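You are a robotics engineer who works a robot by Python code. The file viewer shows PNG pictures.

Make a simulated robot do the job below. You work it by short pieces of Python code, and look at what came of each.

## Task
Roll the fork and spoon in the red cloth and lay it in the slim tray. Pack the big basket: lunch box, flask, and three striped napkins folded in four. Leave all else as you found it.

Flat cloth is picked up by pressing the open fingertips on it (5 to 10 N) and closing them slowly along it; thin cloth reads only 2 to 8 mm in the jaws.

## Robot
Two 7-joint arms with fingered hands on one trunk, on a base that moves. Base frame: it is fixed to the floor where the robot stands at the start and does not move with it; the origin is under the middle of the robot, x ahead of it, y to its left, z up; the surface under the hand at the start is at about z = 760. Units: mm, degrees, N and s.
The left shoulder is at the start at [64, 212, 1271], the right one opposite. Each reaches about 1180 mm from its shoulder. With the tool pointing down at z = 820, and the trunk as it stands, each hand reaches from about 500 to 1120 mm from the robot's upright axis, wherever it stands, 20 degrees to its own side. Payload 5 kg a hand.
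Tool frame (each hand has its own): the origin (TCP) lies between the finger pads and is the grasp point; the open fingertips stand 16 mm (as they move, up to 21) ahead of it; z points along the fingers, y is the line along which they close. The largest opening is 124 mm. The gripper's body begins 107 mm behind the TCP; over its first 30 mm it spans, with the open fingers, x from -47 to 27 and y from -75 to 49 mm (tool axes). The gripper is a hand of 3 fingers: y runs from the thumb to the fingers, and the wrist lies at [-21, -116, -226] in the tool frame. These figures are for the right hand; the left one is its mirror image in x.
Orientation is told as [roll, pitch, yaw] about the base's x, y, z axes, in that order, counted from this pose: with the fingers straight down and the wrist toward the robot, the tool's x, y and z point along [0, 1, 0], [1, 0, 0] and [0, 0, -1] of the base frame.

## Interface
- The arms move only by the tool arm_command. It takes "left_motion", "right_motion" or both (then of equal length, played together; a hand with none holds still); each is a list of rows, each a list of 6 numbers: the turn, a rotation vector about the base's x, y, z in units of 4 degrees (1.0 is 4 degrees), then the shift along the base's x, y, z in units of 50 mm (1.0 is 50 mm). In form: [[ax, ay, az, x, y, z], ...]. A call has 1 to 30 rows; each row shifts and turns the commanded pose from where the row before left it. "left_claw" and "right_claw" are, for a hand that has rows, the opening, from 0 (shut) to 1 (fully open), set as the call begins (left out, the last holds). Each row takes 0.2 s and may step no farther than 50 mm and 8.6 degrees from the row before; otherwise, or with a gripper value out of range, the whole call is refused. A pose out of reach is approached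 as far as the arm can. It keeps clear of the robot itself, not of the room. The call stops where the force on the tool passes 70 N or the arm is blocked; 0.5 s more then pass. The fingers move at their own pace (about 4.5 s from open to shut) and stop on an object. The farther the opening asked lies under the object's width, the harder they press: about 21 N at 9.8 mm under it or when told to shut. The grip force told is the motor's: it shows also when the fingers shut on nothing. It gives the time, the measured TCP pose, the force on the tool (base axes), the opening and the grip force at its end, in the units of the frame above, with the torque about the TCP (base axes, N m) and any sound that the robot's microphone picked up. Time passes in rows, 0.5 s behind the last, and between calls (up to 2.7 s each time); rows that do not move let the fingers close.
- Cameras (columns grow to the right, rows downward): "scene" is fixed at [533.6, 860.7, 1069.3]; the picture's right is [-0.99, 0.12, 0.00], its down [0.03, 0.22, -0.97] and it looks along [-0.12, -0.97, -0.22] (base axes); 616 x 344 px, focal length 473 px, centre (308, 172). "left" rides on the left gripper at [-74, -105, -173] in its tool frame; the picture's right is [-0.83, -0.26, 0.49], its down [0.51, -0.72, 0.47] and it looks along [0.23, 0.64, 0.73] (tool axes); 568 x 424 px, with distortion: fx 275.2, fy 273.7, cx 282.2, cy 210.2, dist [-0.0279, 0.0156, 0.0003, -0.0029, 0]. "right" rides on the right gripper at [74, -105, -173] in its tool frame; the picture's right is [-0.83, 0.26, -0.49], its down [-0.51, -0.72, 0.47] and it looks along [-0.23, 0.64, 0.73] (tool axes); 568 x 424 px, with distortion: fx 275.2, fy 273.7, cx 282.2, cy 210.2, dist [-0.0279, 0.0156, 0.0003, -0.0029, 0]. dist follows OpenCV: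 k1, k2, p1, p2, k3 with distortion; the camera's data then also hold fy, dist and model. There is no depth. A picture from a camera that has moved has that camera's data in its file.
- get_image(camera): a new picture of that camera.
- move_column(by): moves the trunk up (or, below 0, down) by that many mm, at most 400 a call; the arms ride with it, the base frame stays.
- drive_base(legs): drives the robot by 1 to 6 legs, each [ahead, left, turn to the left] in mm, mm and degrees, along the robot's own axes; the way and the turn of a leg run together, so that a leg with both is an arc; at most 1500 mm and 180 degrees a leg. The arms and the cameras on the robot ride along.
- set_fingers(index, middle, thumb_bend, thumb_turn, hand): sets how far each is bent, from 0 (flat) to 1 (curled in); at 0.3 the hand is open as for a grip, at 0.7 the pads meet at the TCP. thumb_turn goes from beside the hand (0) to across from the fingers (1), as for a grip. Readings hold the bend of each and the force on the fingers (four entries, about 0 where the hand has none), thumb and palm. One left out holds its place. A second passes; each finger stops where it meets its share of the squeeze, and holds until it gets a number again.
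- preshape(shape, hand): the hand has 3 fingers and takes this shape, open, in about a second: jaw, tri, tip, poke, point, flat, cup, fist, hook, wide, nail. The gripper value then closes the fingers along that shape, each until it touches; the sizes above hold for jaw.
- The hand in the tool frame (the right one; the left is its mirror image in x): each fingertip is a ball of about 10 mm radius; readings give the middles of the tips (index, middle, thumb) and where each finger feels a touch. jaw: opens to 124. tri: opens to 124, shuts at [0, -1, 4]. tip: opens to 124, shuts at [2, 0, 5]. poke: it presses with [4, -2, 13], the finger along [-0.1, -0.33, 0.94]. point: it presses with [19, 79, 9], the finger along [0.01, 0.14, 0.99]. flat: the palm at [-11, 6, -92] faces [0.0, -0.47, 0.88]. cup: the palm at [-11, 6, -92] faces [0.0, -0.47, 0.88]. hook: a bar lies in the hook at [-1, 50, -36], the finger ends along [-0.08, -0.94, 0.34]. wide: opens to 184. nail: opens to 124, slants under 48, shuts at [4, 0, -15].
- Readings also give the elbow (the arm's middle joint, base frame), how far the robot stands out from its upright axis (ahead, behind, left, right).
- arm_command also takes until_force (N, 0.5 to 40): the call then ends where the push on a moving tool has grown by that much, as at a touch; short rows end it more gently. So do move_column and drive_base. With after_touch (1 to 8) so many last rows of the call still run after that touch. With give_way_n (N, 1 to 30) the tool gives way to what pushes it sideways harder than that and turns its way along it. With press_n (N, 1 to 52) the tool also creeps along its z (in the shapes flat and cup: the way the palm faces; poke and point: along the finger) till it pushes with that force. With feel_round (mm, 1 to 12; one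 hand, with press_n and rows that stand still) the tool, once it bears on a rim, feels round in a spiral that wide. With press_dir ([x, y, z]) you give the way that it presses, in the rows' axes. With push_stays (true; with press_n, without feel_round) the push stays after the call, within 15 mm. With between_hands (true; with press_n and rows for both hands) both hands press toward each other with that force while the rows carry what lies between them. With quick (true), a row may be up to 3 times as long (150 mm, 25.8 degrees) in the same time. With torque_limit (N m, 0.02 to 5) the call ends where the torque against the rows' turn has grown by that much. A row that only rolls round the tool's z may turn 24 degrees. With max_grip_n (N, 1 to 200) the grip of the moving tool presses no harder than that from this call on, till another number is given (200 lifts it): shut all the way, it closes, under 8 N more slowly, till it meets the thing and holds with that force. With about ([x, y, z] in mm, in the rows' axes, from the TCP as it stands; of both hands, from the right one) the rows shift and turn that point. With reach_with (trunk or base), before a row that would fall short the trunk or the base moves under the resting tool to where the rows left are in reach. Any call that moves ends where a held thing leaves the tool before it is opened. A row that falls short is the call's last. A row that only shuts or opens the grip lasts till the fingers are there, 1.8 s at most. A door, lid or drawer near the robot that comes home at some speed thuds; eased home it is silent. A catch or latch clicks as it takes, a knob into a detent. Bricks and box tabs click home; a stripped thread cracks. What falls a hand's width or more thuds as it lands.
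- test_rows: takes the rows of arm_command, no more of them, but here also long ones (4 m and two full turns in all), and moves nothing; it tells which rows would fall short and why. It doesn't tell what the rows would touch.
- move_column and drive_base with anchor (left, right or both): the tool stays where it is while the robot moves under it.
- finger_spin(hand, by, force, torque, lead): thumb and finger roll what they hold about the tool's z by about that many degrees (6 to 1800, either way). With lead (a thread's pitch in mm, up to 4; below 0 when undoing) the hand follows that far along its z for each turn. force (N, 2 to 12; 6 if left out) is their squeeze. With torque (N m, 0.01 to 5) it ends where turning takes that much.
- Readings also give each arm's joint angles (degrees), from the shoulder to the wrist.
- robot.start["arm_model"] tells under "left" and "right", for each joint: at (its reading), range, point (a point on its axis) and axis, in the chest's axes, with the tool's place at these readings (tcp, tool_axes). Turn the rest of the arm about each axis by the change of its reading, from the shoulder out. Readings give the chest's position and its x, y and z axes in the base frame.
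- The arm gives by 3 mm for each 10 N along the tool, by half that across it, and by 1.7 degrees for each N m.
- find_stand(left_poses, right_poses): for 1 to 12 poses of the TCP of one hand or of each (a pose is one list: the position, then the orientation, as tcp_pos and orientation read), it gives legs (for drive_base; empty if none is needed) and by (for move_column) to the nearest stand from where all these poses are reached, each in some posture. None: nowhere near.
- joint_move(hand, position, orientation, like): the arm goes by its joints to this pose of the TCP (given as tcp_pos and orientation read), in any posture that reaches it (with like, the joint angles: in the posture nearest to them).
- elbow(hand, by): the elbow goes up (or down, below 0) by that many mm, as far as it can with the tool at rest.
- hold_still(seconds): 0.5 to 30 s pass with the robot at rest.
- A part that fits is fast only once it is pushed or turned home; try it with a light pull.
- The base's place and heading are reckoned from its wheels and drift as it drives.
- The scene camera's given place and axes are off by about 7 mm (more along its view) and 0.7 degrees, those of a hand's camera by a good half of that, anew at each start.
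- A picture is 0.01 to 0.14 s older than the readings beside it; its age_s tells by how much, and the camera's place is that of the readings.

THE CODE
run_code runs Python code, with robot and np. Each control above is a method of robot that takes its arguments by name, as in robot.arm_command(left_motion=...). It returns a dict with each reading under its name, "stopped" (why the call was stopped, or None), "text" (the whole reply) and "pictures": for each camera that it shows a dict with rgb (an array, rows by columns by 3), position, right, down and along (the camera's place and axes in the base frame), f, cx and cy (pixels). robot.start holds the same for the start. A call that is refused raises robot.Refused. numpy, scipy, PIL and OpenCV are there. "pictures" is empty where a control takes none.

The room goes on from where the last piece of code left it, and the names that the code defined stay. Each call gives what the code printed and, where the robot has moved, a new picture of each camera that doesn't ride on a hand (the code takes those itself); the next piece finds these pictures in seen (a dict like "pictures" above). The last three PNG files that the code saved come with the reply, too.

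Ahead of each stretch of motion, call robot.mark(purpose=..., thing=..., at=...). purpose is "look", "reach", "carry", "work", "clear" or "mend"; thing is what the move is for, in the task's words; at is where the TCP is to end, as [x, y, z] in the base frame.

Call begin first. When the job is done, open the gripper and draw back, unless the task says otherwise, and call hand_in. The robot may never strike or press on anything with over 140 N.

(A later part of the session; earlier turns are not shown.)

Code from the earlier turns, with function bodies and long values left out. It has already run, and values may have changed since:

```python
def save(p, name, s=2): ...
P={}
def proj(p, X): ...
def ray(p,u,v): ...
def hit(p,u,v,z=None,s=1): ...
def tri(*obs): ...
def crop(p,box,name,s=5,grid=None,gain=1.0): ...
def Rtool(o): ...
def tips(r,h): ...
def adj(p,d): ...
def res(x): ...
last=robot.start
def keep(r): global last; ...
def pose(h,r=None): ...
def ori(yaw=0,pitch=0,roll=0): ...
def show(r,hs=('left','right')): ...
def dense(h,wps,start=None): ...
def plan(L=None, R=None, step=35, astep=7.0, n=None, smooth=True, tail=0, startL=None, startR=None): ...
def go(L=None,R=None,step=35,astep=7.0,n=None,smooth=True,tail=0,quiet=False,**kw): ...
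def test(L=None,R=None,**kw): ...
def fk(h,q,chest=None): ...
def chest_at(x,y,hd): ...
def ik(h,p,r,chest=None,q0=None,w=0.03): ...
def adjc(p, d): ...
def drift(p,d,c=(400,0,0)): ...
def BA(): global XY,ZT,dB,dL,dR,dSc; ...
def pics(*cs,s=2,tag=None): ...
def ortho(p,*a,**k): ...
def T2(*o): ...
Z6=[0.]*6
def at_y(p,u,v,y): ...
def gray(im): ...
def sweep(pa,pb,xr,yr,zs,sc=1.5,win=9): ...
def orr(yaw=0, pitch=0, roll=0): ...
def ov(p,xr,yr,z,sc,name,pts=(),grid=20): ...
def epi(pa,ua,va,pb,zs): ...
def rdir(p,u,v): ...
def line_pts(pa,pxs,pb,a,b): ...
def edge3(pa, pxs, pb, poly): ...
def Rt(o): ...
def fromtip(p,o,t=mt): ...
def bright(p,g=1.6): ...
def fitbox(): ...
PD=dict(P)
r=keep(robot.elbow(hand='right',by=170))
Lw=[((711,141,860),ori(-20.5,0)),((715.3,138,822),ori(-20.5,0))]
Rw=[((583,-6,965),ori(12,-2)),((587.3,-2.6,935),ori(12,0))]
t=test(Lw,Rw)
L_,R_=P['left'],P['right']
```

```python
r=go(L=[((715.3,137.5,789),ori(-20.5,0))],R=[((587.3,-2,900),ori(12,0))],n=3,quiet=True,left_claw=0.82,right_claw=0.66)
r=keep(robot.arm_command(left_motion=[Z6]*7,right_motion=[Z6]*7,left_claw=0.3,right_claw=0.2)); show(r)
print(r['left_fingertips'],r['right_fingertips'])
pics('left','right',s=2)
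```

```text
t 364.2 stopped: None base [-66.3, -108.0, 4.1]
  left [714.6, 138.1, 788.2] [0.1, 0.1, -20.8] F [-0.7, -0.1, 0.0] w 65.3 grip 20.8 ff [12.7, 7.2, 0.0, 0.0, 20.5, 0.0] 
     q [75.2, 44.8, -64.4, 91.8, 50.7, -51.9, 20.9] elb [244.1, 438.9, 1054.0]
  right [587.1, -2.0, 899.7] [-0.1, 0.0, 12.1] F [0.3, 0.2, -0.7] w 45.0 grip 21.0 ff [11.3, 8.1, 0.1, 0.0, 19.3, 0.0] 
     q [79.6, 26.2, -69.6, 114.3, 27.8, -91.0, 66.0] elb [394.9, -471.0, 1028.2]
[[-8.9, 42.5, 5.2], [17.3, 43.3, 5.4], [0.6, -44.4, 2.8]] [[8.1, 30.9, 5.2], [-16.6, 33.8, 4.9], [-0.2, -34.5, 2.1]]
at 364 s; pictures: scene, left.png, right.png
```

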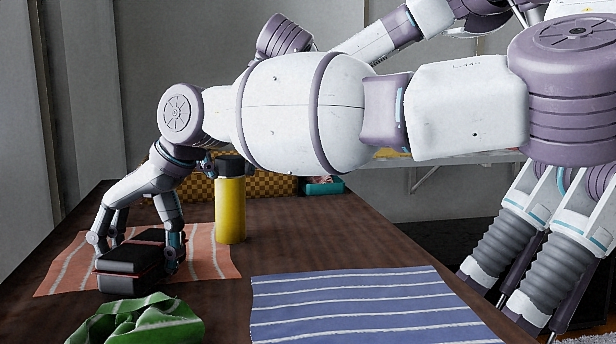

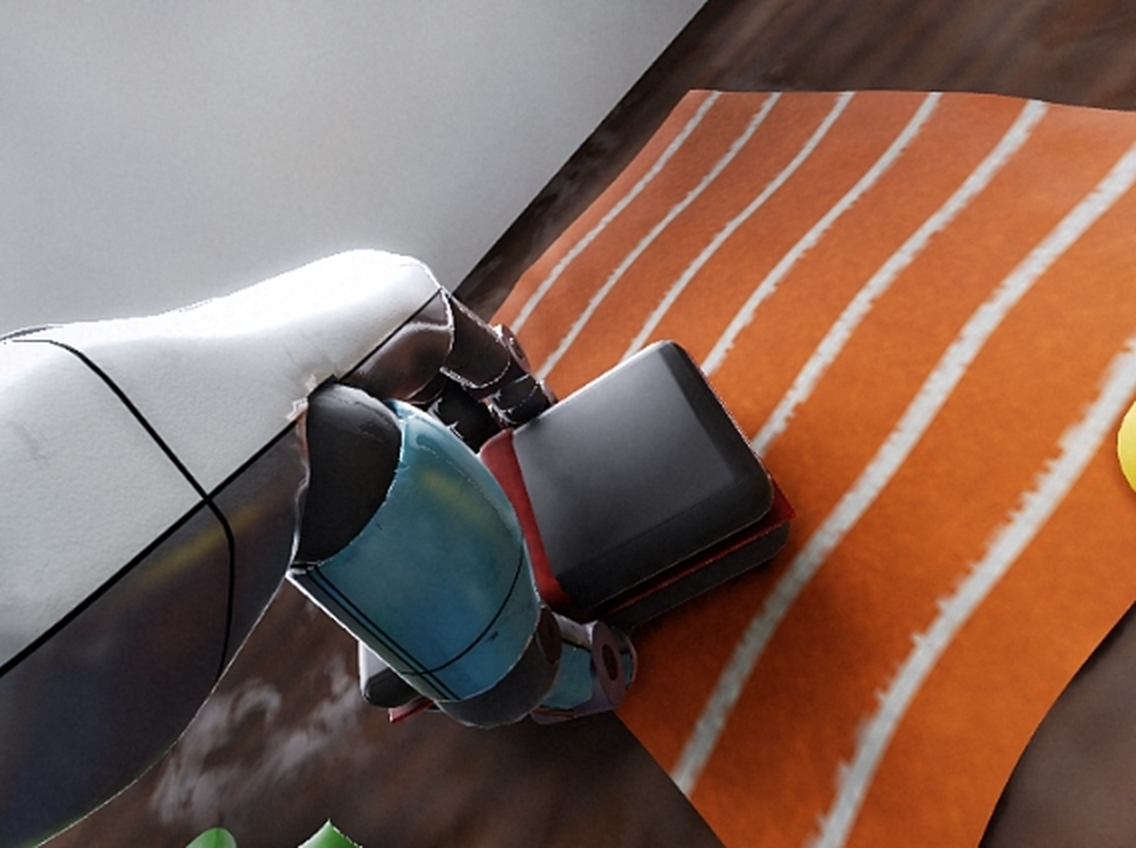

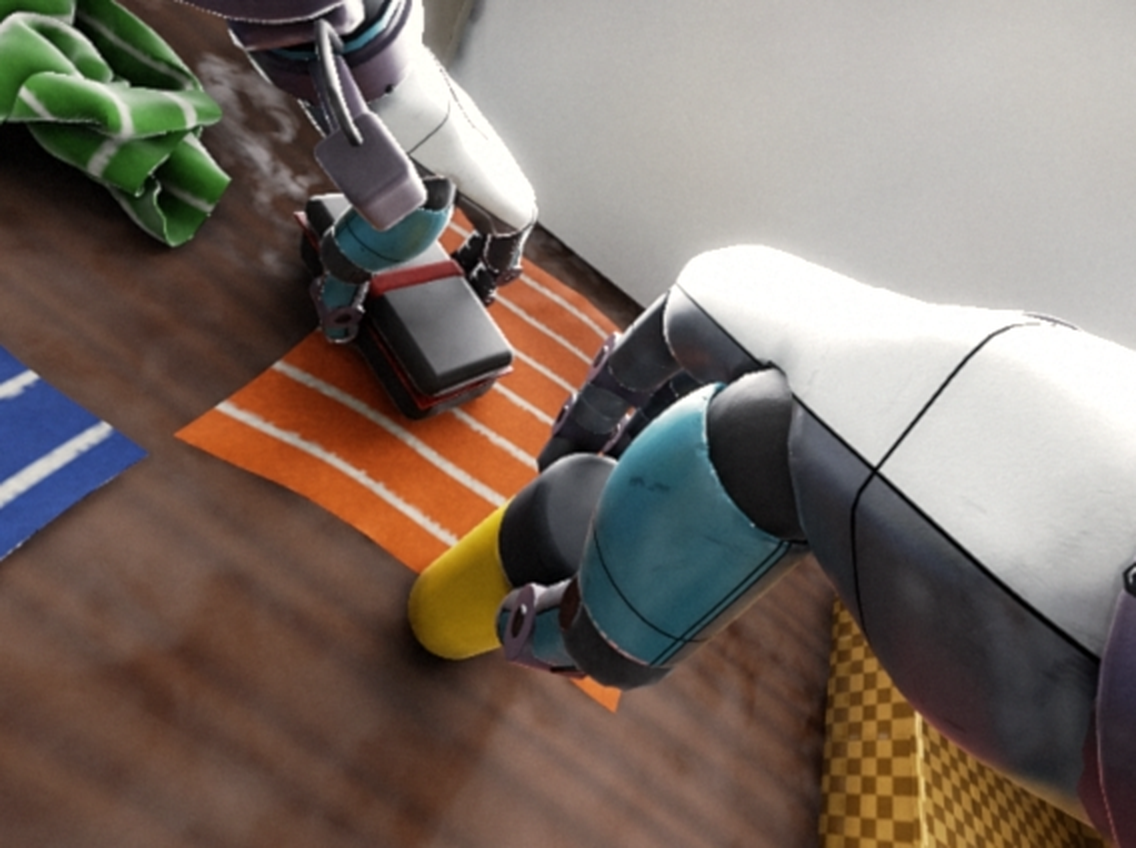

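```python
Lw=[((715,138,830),ori(-20.5)),((718,105,895),ori(-19)),((728,-140,905),ori(-6)),((735,-378,893),ori(5))]
Rw=[((587,-2,942),ori(12)),((595,-50,1006),ori(11)),((700,-325,1014),ori(4)),((785,-548,1008),ori(-2))]
t=test(Lw,Rw)
if t['text'].startswith('every'):
    robot.mark(purpose='carry',thing='lunch box and flask to the big basket',at=[735,-378,893])
    r=go(L=Lw,R=Rw,step=[14,24,36,30])
    pics('left','right',s=2)
```

```text
15 rows: every row is in reach
left fingertips at the last pose, as now bent (base frame): [[779.0, -383.0, 888.0], [777.0, -358.0, 888.0], [691.0, -382.0, 890.0]]
right fingertips at the last pose, as now bent (base frame): [[816.0, -541.0, 1004.0], [818.0, -565.0, 1004.0], [750.0, -547.0, 1006.0]]
t 370.1 stopped: None base [-66.3, -108.0, 4.1]
  left [735.9, -378.0, 893.3] [-0.2, -0.1, 4.8] F [0.1, -0.3, -3.3] w 65.0 grip 21.2 ff [13.6, 7.0, 0.1, 0.0, 20.7, 0.0] 
     q [95.5, -8.0, -83.3, 66.8, 33.3, -81.1, 76.7] elb [430.1, 34.8, 1123.9]
  right [785.0, -548.0, 1008.7] [-0.4, 0.0, -2.1] F [0.2, -0.1, -3.9] w 43.2 grip 21.1 ff [10.6, 9.3, 0.0, 0.1, 20.0, 0.0] 
     q [81.8, 62.8, -49.3, 89.8, 58.1, -68.0, 28.5] elb [258.2, -714.0, 1160.9]
at 370 s; pictures: scene, left.png, right.png
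```

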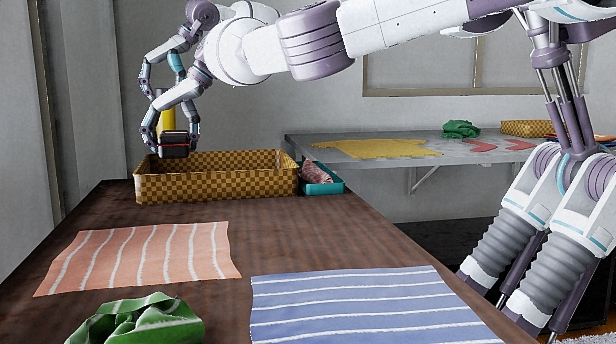

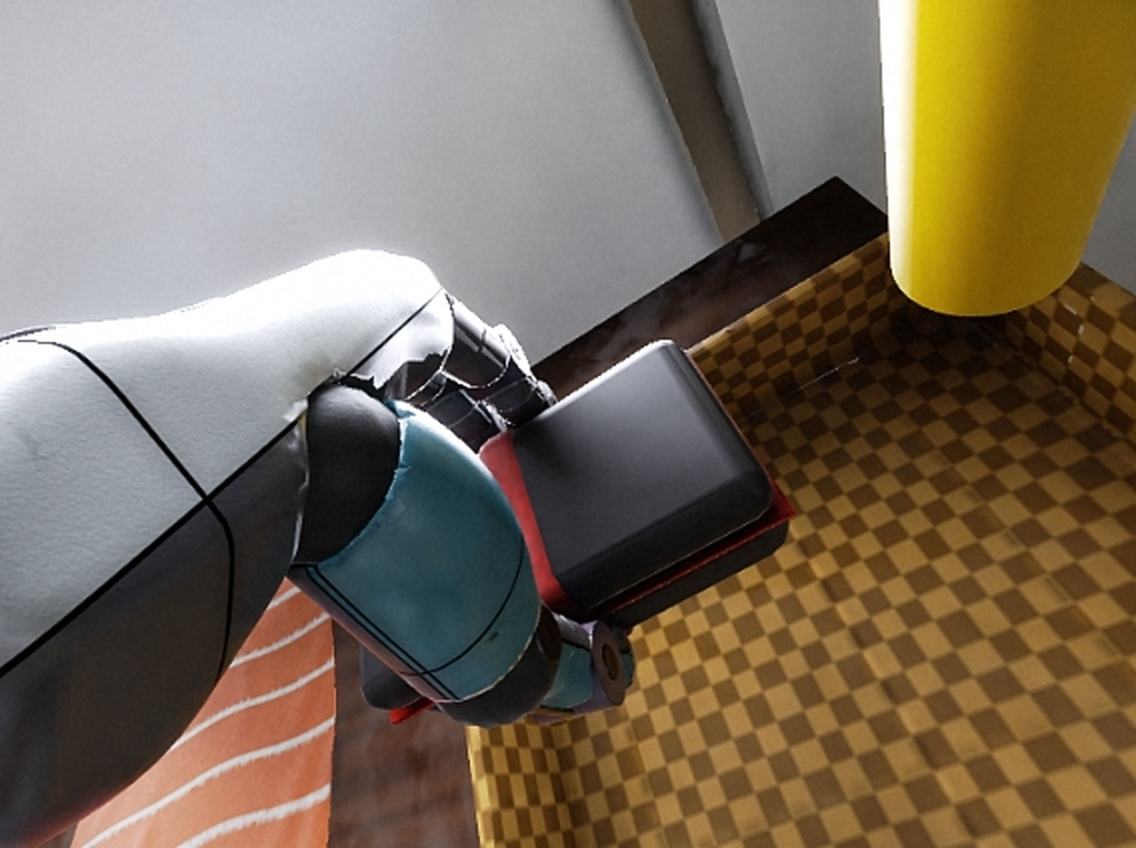

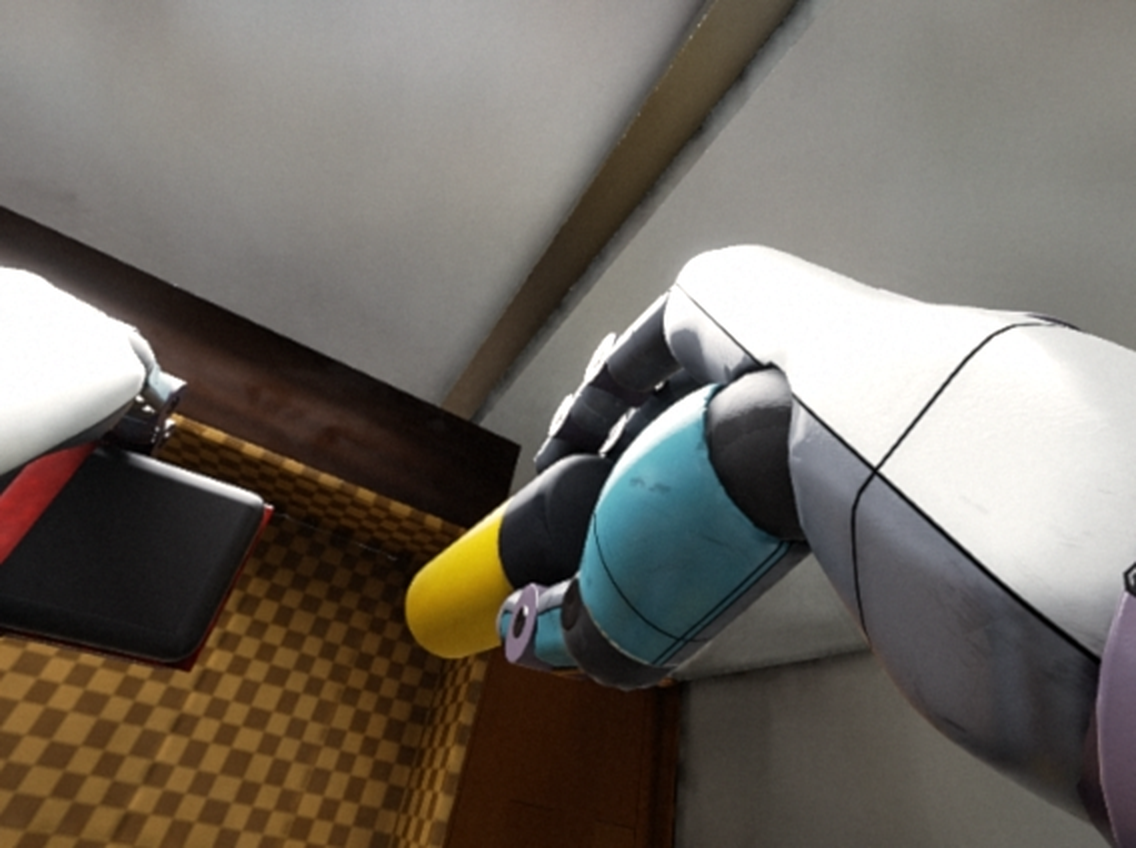

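```python
L_,R_=P['left'],P['right']; PF=dict(P)
for nm,p,u,v in [('far rim',L_,690,348),('far rim',L_,885,232),('left rim',L_,468,740),('left rim',L_,480,840),('right rim',L_,1085,265),('right rim',L_,1130,295),('far rim',R_,180,416),('far rim',R_,465,528),('right rim',R_,488,660),('right rim',R_,447,840)]:
    print(nm,hit(p,u,v,837,2).round(0))
for nm,p,u,v in [('far floor',L_,800,388),('far floor',L_,858,357),('left floor',L_,560,760),('left floor',L_,590,840),('far floor',R_,290,517),('far floor',R_,395,558),('right floor',R_,425,700),('right floor',R_,400,830),('right floor',L_,1050,385)]:
    print(nm,hit(p,u,v,766,2).round(0))
ov(bright(R_,1.3),(620,900),(-640,-360),837,3,'a.png')
crop(P['scene'],(125,80,225,210),'b.png',7,grid=10)
```

```text
far rim [ 836. -449.  837.]
far rim [ 845. -555.  837.]
left rim [ 690. -288.  837.]
left rim [ 653. -290.  837.]
right rim [ 780. -598.  837.]
right rim [ 760. -599.  837.]
far rim [ 835. -365.  837.]
far rim [ 851. -548.  837.]
right rim [ 777. -594.  837.]
right rim [ 686. -603.  837.]
far floor [ 830. -492.  766.]
far floor [ 832. -528.  766.]
left floor [ 681. -293.  766.]
left floor [ 645. -303.  766.]
far floor [ 833. -442.  766.]
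far floor [ 838. -522.  766.]
right floor [ 756. -583.  766.]
right floor [ 684. -598.  766.]
right floor [ 771. -590.  766.]
at 370 s; pictures: a.png, b.png
```

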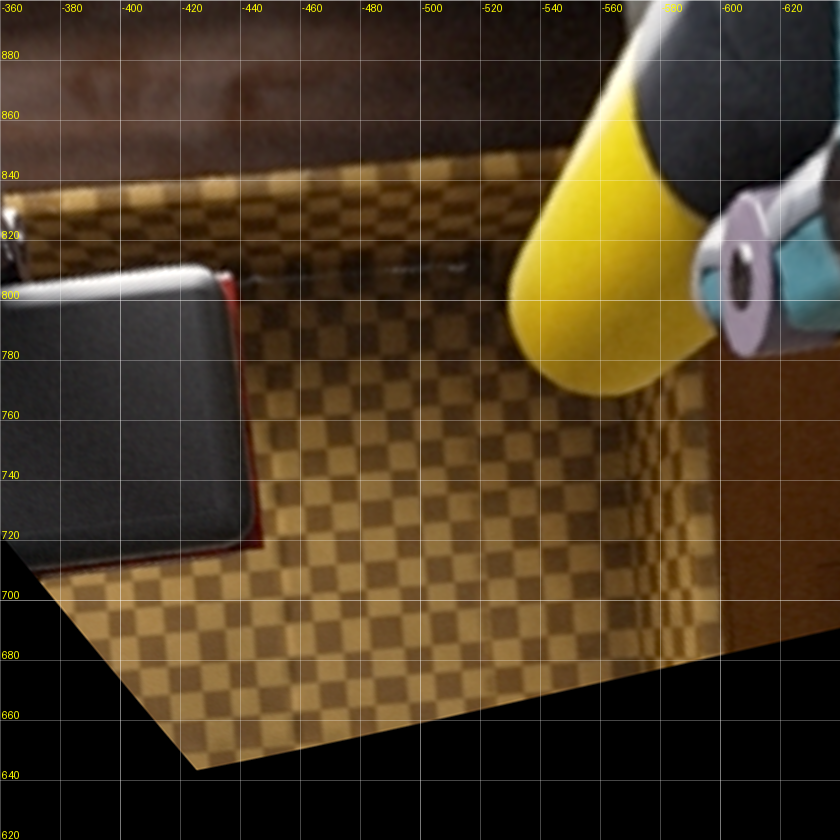

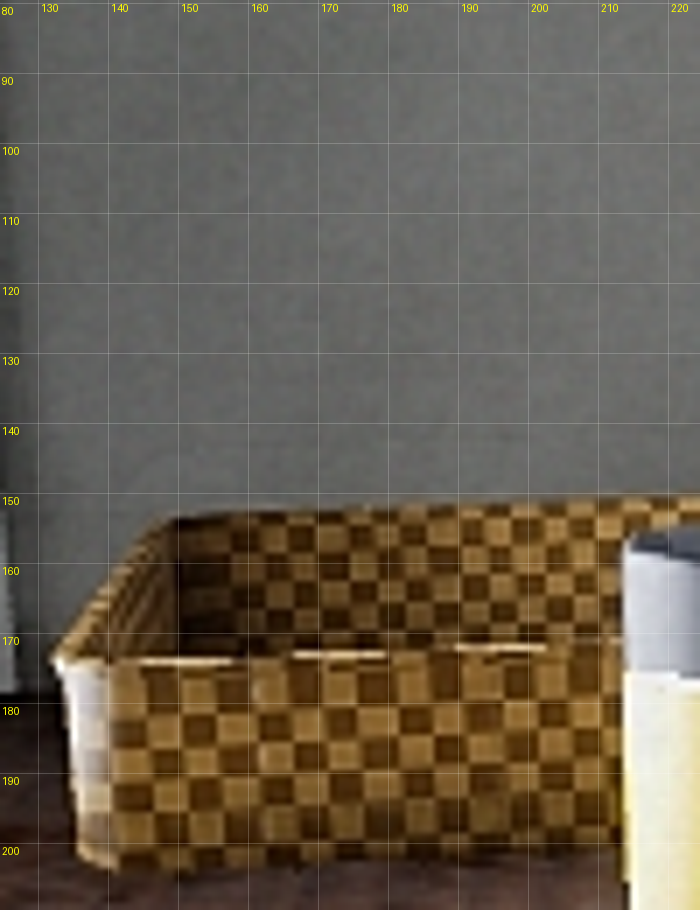

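```python
robot.mark(purpose='carry',thing='lunch box into the big basket',at=[733,-383,792])
r=go(L=[((733,-383,860),ori(5)),((733,-383,803),ori(5))],step=[20,20],quiet=True)
r=keep(robot.arm_command(left_motion=[[0,0,0,0,0,-0.06]]*6,until_force=3)); show(r,['left'])
```

```text
t 374.0 stopped: stopped in row 6 (left hand): the force on the tool changed by as much as was asked; the commanded pose now lies on the row's line, as far along as the tool got base [-66.3, -108.0, 4.1]
  left [732.7, -384.3, 791.9] [-0.2, 0.1, 5.3] F [0.0, -0.2, -3.1] w 65.0 grip 21.6 ff [13.5, 7.8, 0.1, 0.0, 21.1, 0.0] 
     q [90.6, -10.4, -88.8, 59.3, 30.5, -73.3, 79.8] elb [411.0, 14.9, 1086.0]
at 374 s; pictures: scene
```

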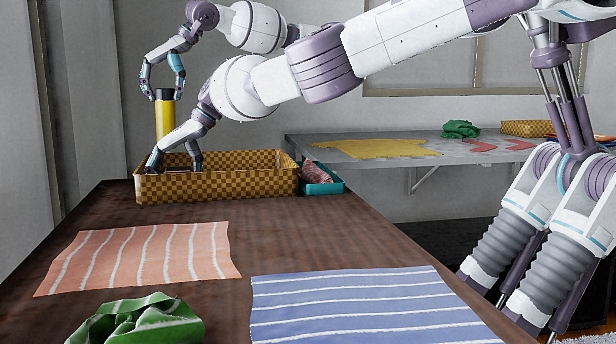

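```python
robot.mark(purpose='clear',thing='lunch box',at=[731,-383,790])
r=keep(robot.arm_command(left_motion=[[0,0,0,0,0,-0.035]]+[Z6]*3,left_claw=0.70)); show(r,['left'])
if r['left_width']>78:
    robot.mark(purpose='carry',thing='flask into the big basket (left hand goes on to the orange napkin)',at=[788,-540,912])
    Lw=[((731,-383,835),ori(5)),((725,-368,882),ori(4)),((705,-200,900),ori(0)),((690,20,895),ori(0)),((690,140,880),ori(2,0))]
    Rw=[((785,-548,1008),ori(-2)),((785,-548,1008),ori(-2)),((788,-541,1000),ori(-2)),((788,-540,945),ori(-2)),((788,-540,914),ori(-2))]
    r=go(L=Lw,R=Rw,step=[18,25,42,45,35])
    r=keep(robot.arm_command(right_motion=[[0,0,0,0,0,-0.06]]*6,until_force=3)); show(r,['right'])
    pics('left','right',s=2)
```

```text
t 375.3 stopped: None base [-66.3, -108.0, 4.1]
  left [731.9, -383.7, 789.9] [-0.2, 0.0, 5.3] F [0.0, -0.1, -0.1] w 86.3 grip 0.0 ff [0.0, 0.0, 0.0, 0.1, 0.1, 0.1] 
     q [90.4, -10.3, -88.9, 59.5, 30.3, -73.3, 79.9] elb [411.1, 15.0, 1084.9]
t 379.4 stopped: None base [-66.3, -108.0, 4.1]
  left [689.9, 139.8, 879.8] [0.2, 0.2, 1.9] F [0.2, -0.2, -0.3] w 86.6 grip 0.0 ff [0.0, 0.0, 0.1, 0.1, 0.0, 0.0] 
     q [92.8, 50.1, -82.2, 104.5, 42.8, -64.0, 60.6] elb [264.0, 470.0, 1153.9]
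  right [787.7, -540.4, 914.3] [0.0, 0.0, -2.0] F [0.1, 0.2, -3.8] w 42.9 grip 20.8 ff [11.5, 9.4, 0.1, 0.1, 20.1, 0.0] 
     q [75.7, 61.0, -51.4, 87.4, 54.4, -60.0, 30.6] elb [254.1, -706.0, 1130.1]
t 381.0 stopped: stopped in row 5 (right hand): the force on the tool changed by as much as was asked; the commanded pose now lies on the row's line, as far along as the tool got base [-66.3, -108.0, 4.1]
  right [788.0, -539.8, 904.8] [0.0, 0.1, -2.0] F [-0.1, 0.5, -2.2] w 42.9 grip 21.2 ff [11.7, 9.5, 0.0, 0.0, 20.1, 0.0] 
     q [75.0, 60.6, -51.4, 86.9, 54.0, -59.3, 30.5] elb [254.0, -703.8, 1126.0]
at 381 s; pictures: scene, left.png, right.png
```

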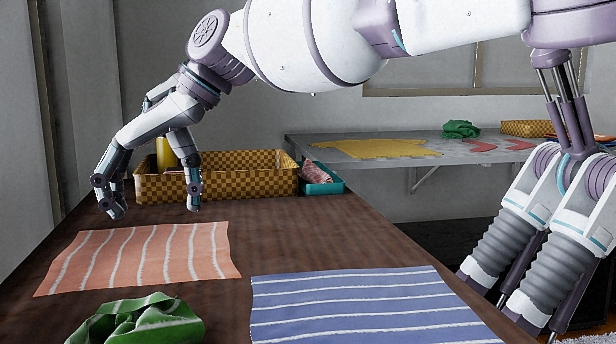

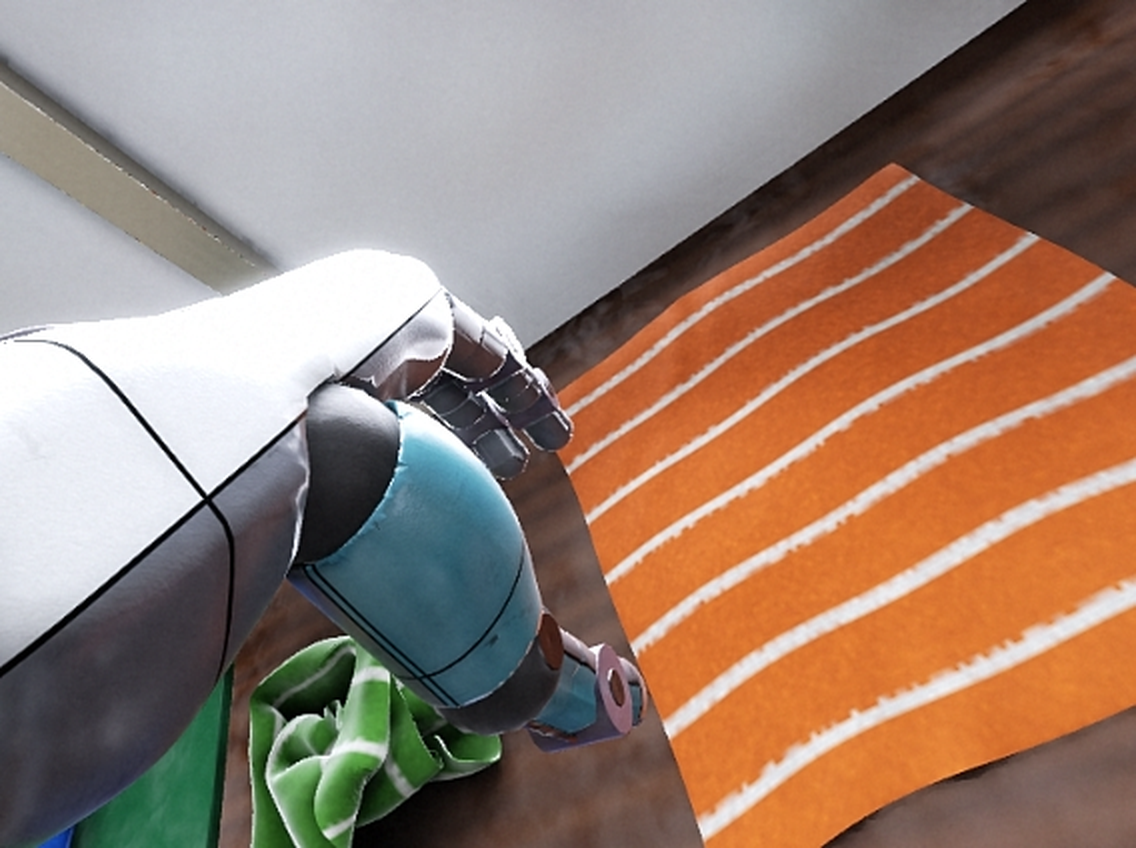

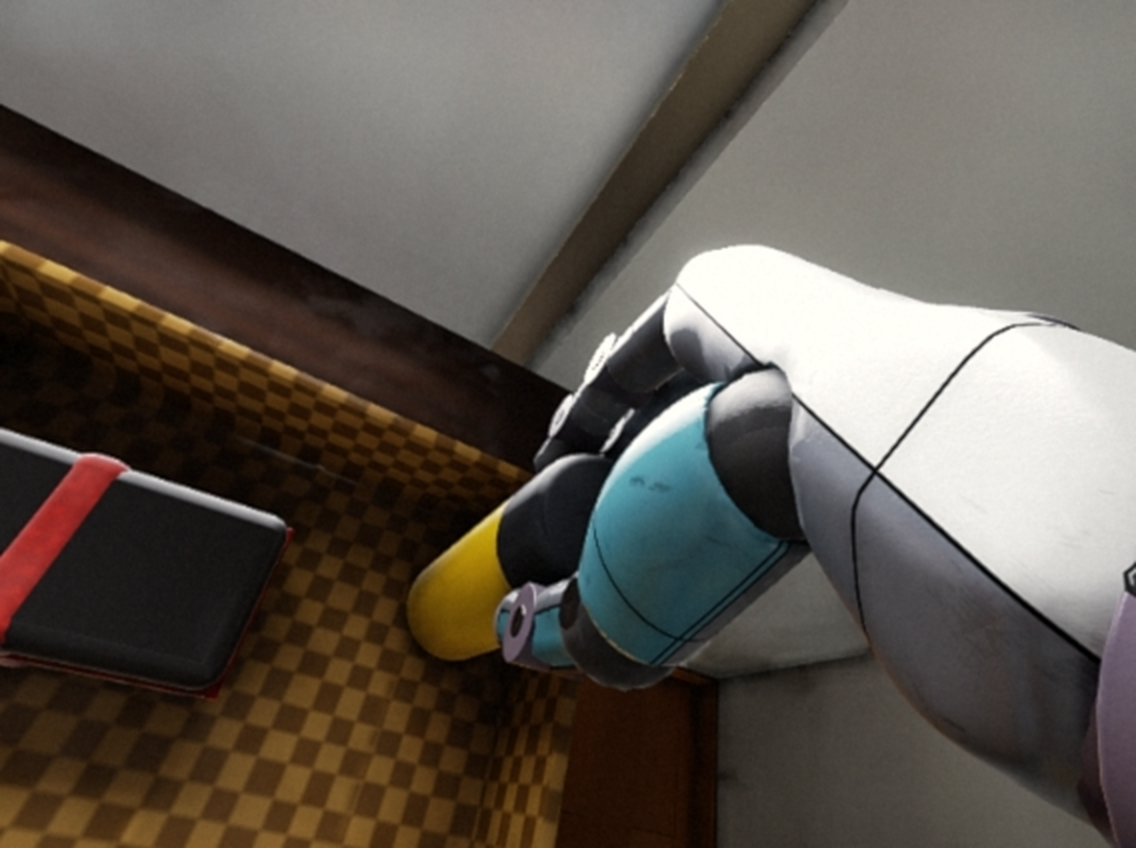

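```python
robot.mark(purpose='clear',thing='flask',at=[785,-538,970])
r=keep(robot.arm_command(right_motion=[[0,0,0,0,0,-0.02]]+[Z6]*4,right_claw=0.66)); show(r,['right'])
if r['right_width']>66:
    r=go(R=[((788,-540,945),ori(-2)),((770,-515,975),ori(-1))],step=[18,25],quiet=True)
    pics('right',s=0); PG=P['right']
    robot.mark(purpose='reach',thing='orange striped napkin',at=[712,-78,870])
    r=go(R=[((730,-330,955),ori(2)),((712,-78,872),ori(6))],step=45,right_claw=0.36)
    pics('left','right','scene',s=2)
    save(PG,'scene.png')
```

```text
t 382.9 stopped: None base [-66.3, -108.0, 4.1]
  right [788.2, -539.9, 903.4] [-0.1, 0.0, -2.0] F [0.3, 0.0, -0.3] w 80.6 grip 0.2 ff [0.0, 0.0, 0.0, 0.0, 0.0, 0.0] 
     q [74.9, 60.6, -51.4, 86.9, 53.8, -59.2, 30.6] elb [254.0, -704.1, 1124.8]
t 387.2 stopped: None base [-66.3, -108.1, 4.1]
  right [712.3, -78.0, 872.1] [0.3, 0.1, 6.4] F [0.6, -0.1, -0.2] w 46.0 grip 0.1 ff [0.0, 0.0, 0.1, 0.0, 0.1, 0.0] 
     q [78.8, 29.1, -64.0, 99.6, 29.4, -80.6, 58.1] elb [386.3, -494.9, 1032.0]
at 387 s; pictures: scene, left.png, right.png, scene.png
```

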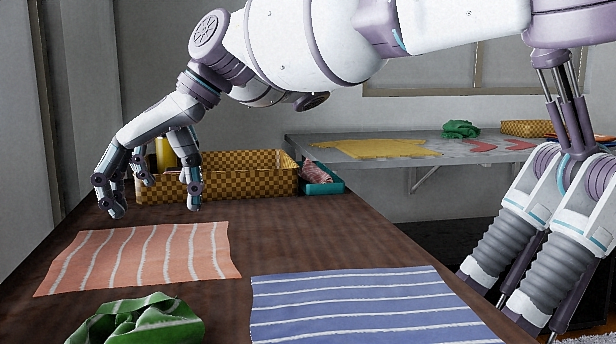

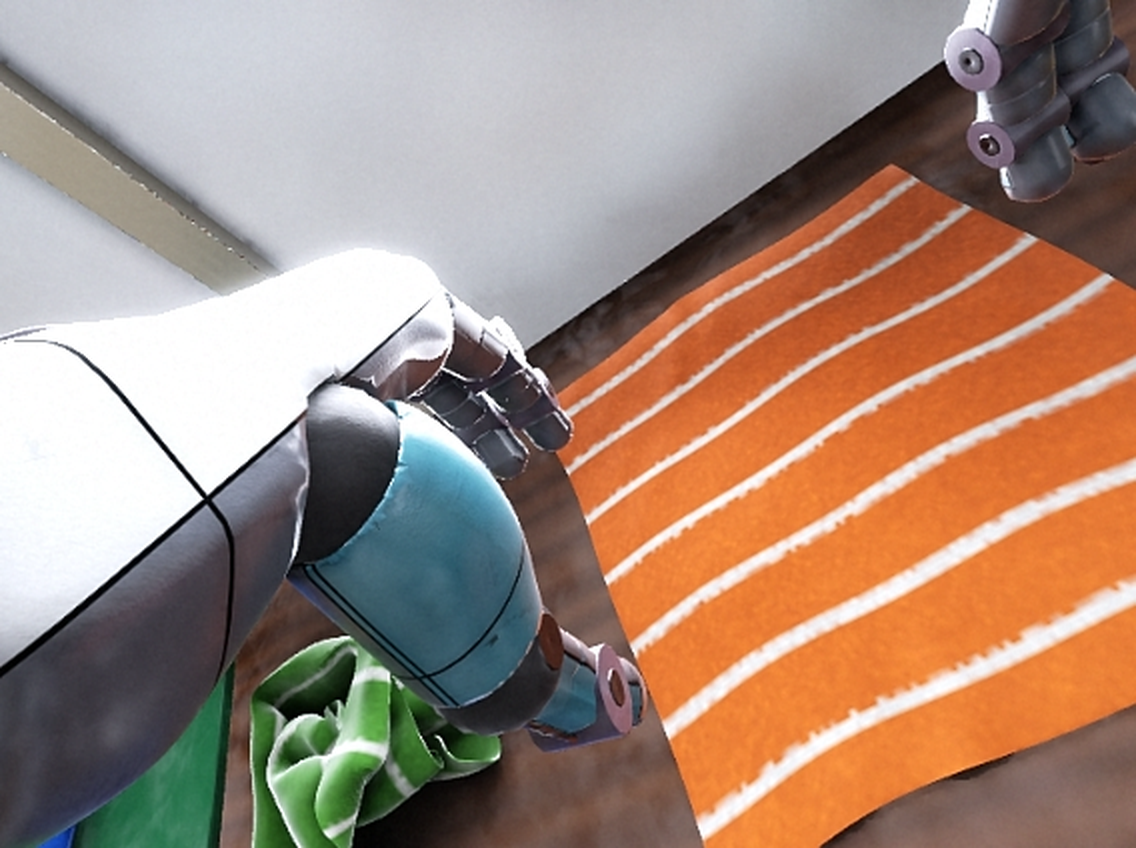

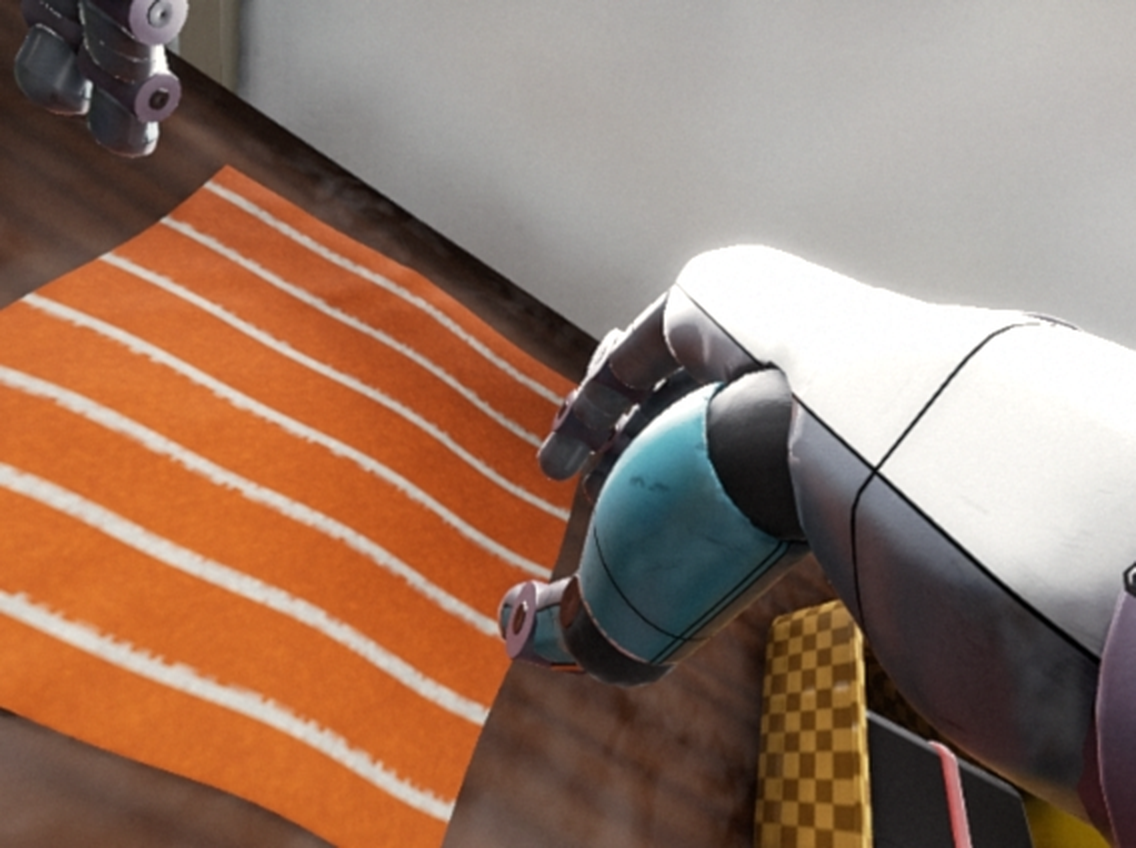

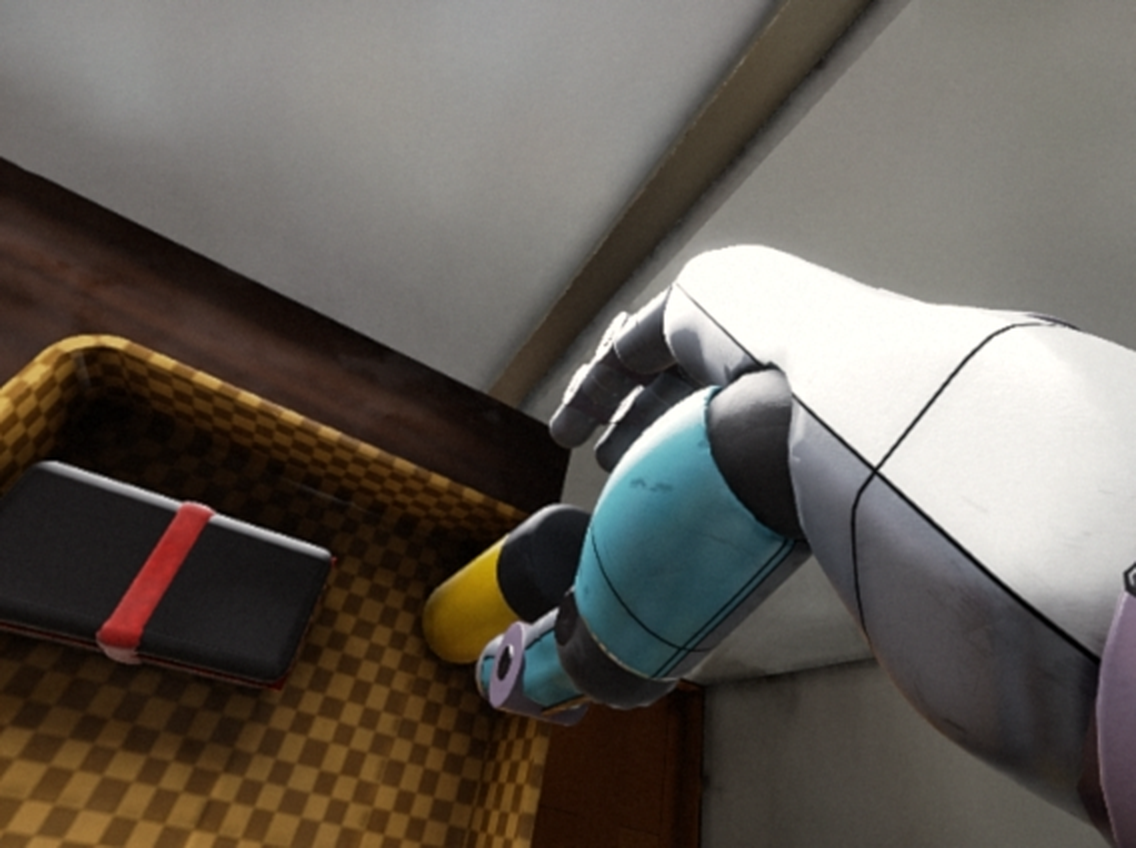

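```python
PH=dict(P)
ov(P['left'],(540,920),(-150,230),763,2.6,'a.png')
ov(P['right'],(540,920),(-150,230),763,2.6,'b.png')
ov(P['scene'],(540,920),(-150,230),763,2.6,'c.png')
```

```text
at 387 s; pictures: a.png, b.png, c.png
```

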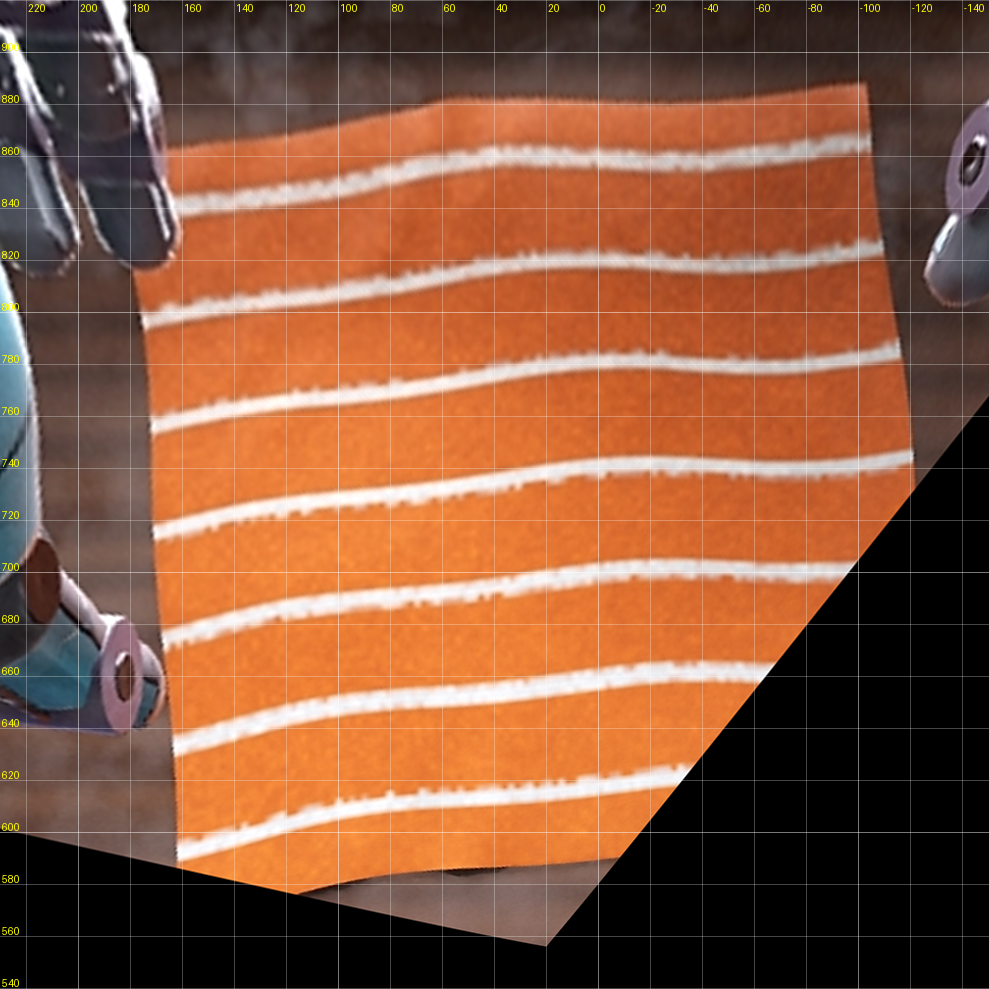

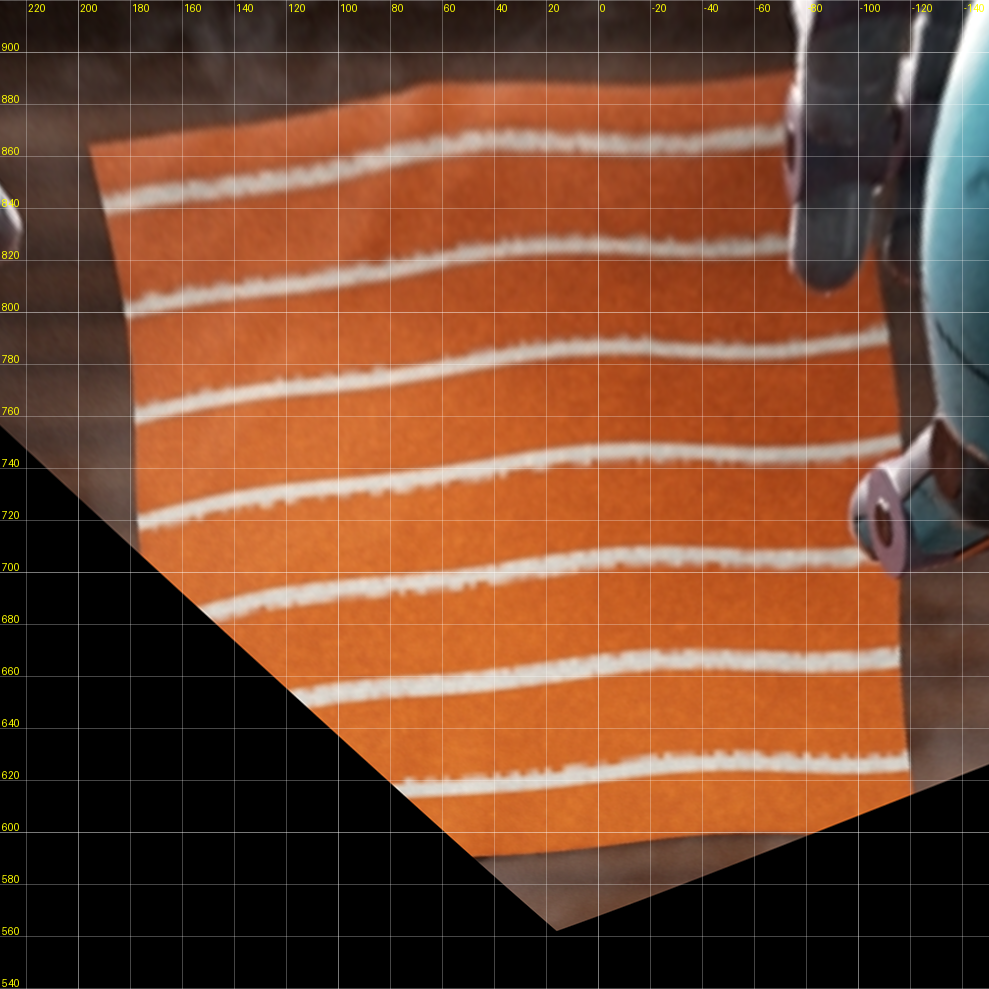

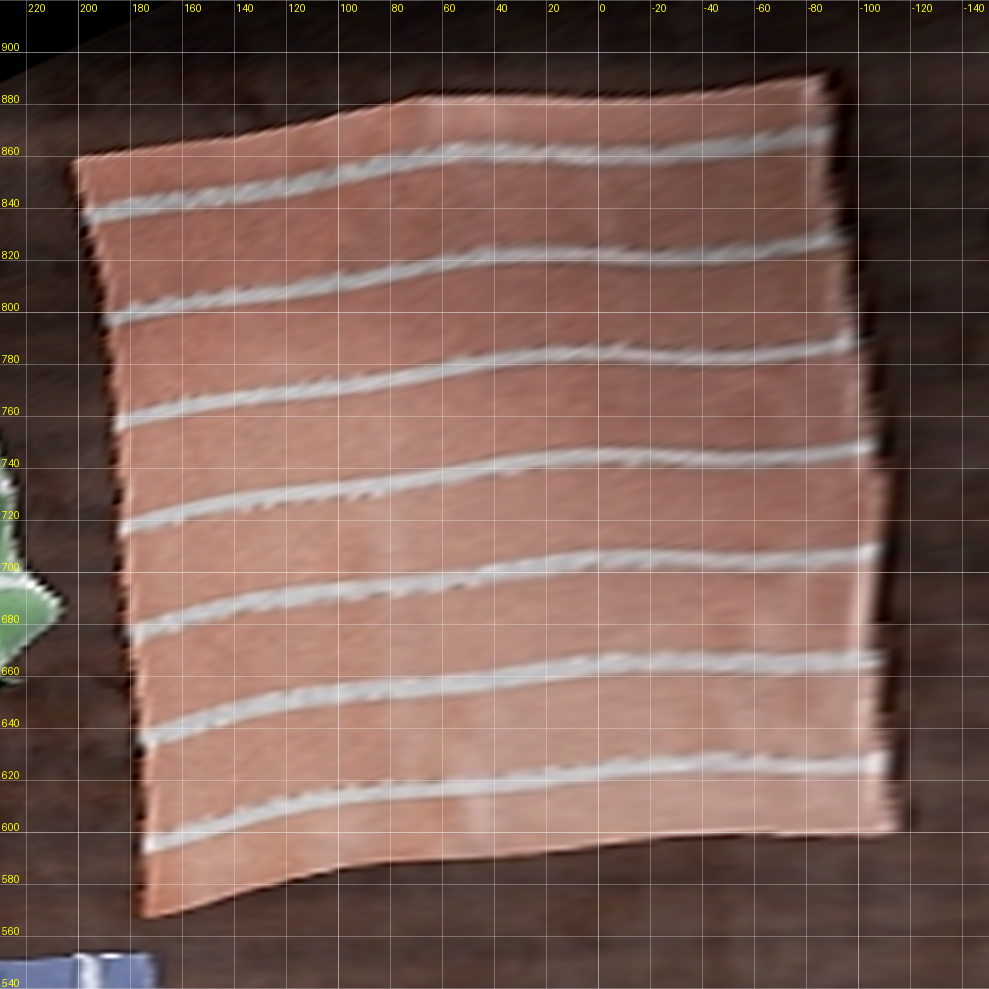

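```python
robot.mark(purpose='reach',thing='orange striped napkin: pinch its centre line',at=[732,28,778])
r=go(L=[((716,139,825),ori(7,0.5)),((721,139,785),ori(7,0.5))],R=[((739,-83,820),ori(5,0.5)),((744,-84,781),ori(5,0.5))],step=[16,11],left_claw=0.33,right_claw=0.33,quiet=True)
r=keep(robot.arm_command(left_motion=[Z6]*4,right_motion=[Z6]*4,press_n=8)); show(r)
pics('left','right',s=0)
ov(P['left'],(640,820),(60,220),763,5,'a.png',tips(r,'left'))
ov(P['right'],(660,840),(-160,0),763,5,'b.png',tips(r,'right'))
```

```text
t 391.1 stopped: None base [-66.3, -108.0, 4.1]
  left [722.2, 139.8, 779.2] [0.1, 0.1, 7.0] F [0.3, 1.2, 7.5] w 41.3 grip 0.0 ff [1.7, 0.1, 0.0, 0.0, 0.1, 0.1] 
     q [86.5, 43.9, -83.2, 93.3, 35.3, -59.3, 65.7] elb [283.0, 433.1, 1102.9]
  right [744.3, -83.6, 778.2] [0.0, 0.1, 4.8] F [0.1, -0.4, 7.6] w 40.6 grip 0.2 ff [3.7, 0.0, 0.0, 0.0, 0.0, 0.0] 
     q [75.0, 26.4, -66.0, 88.8, 24.8, -71.3, 57.9] elb [375.2, -475.1, 1003.0]
at 391 s; pictures: scene, a.png, b.png
```

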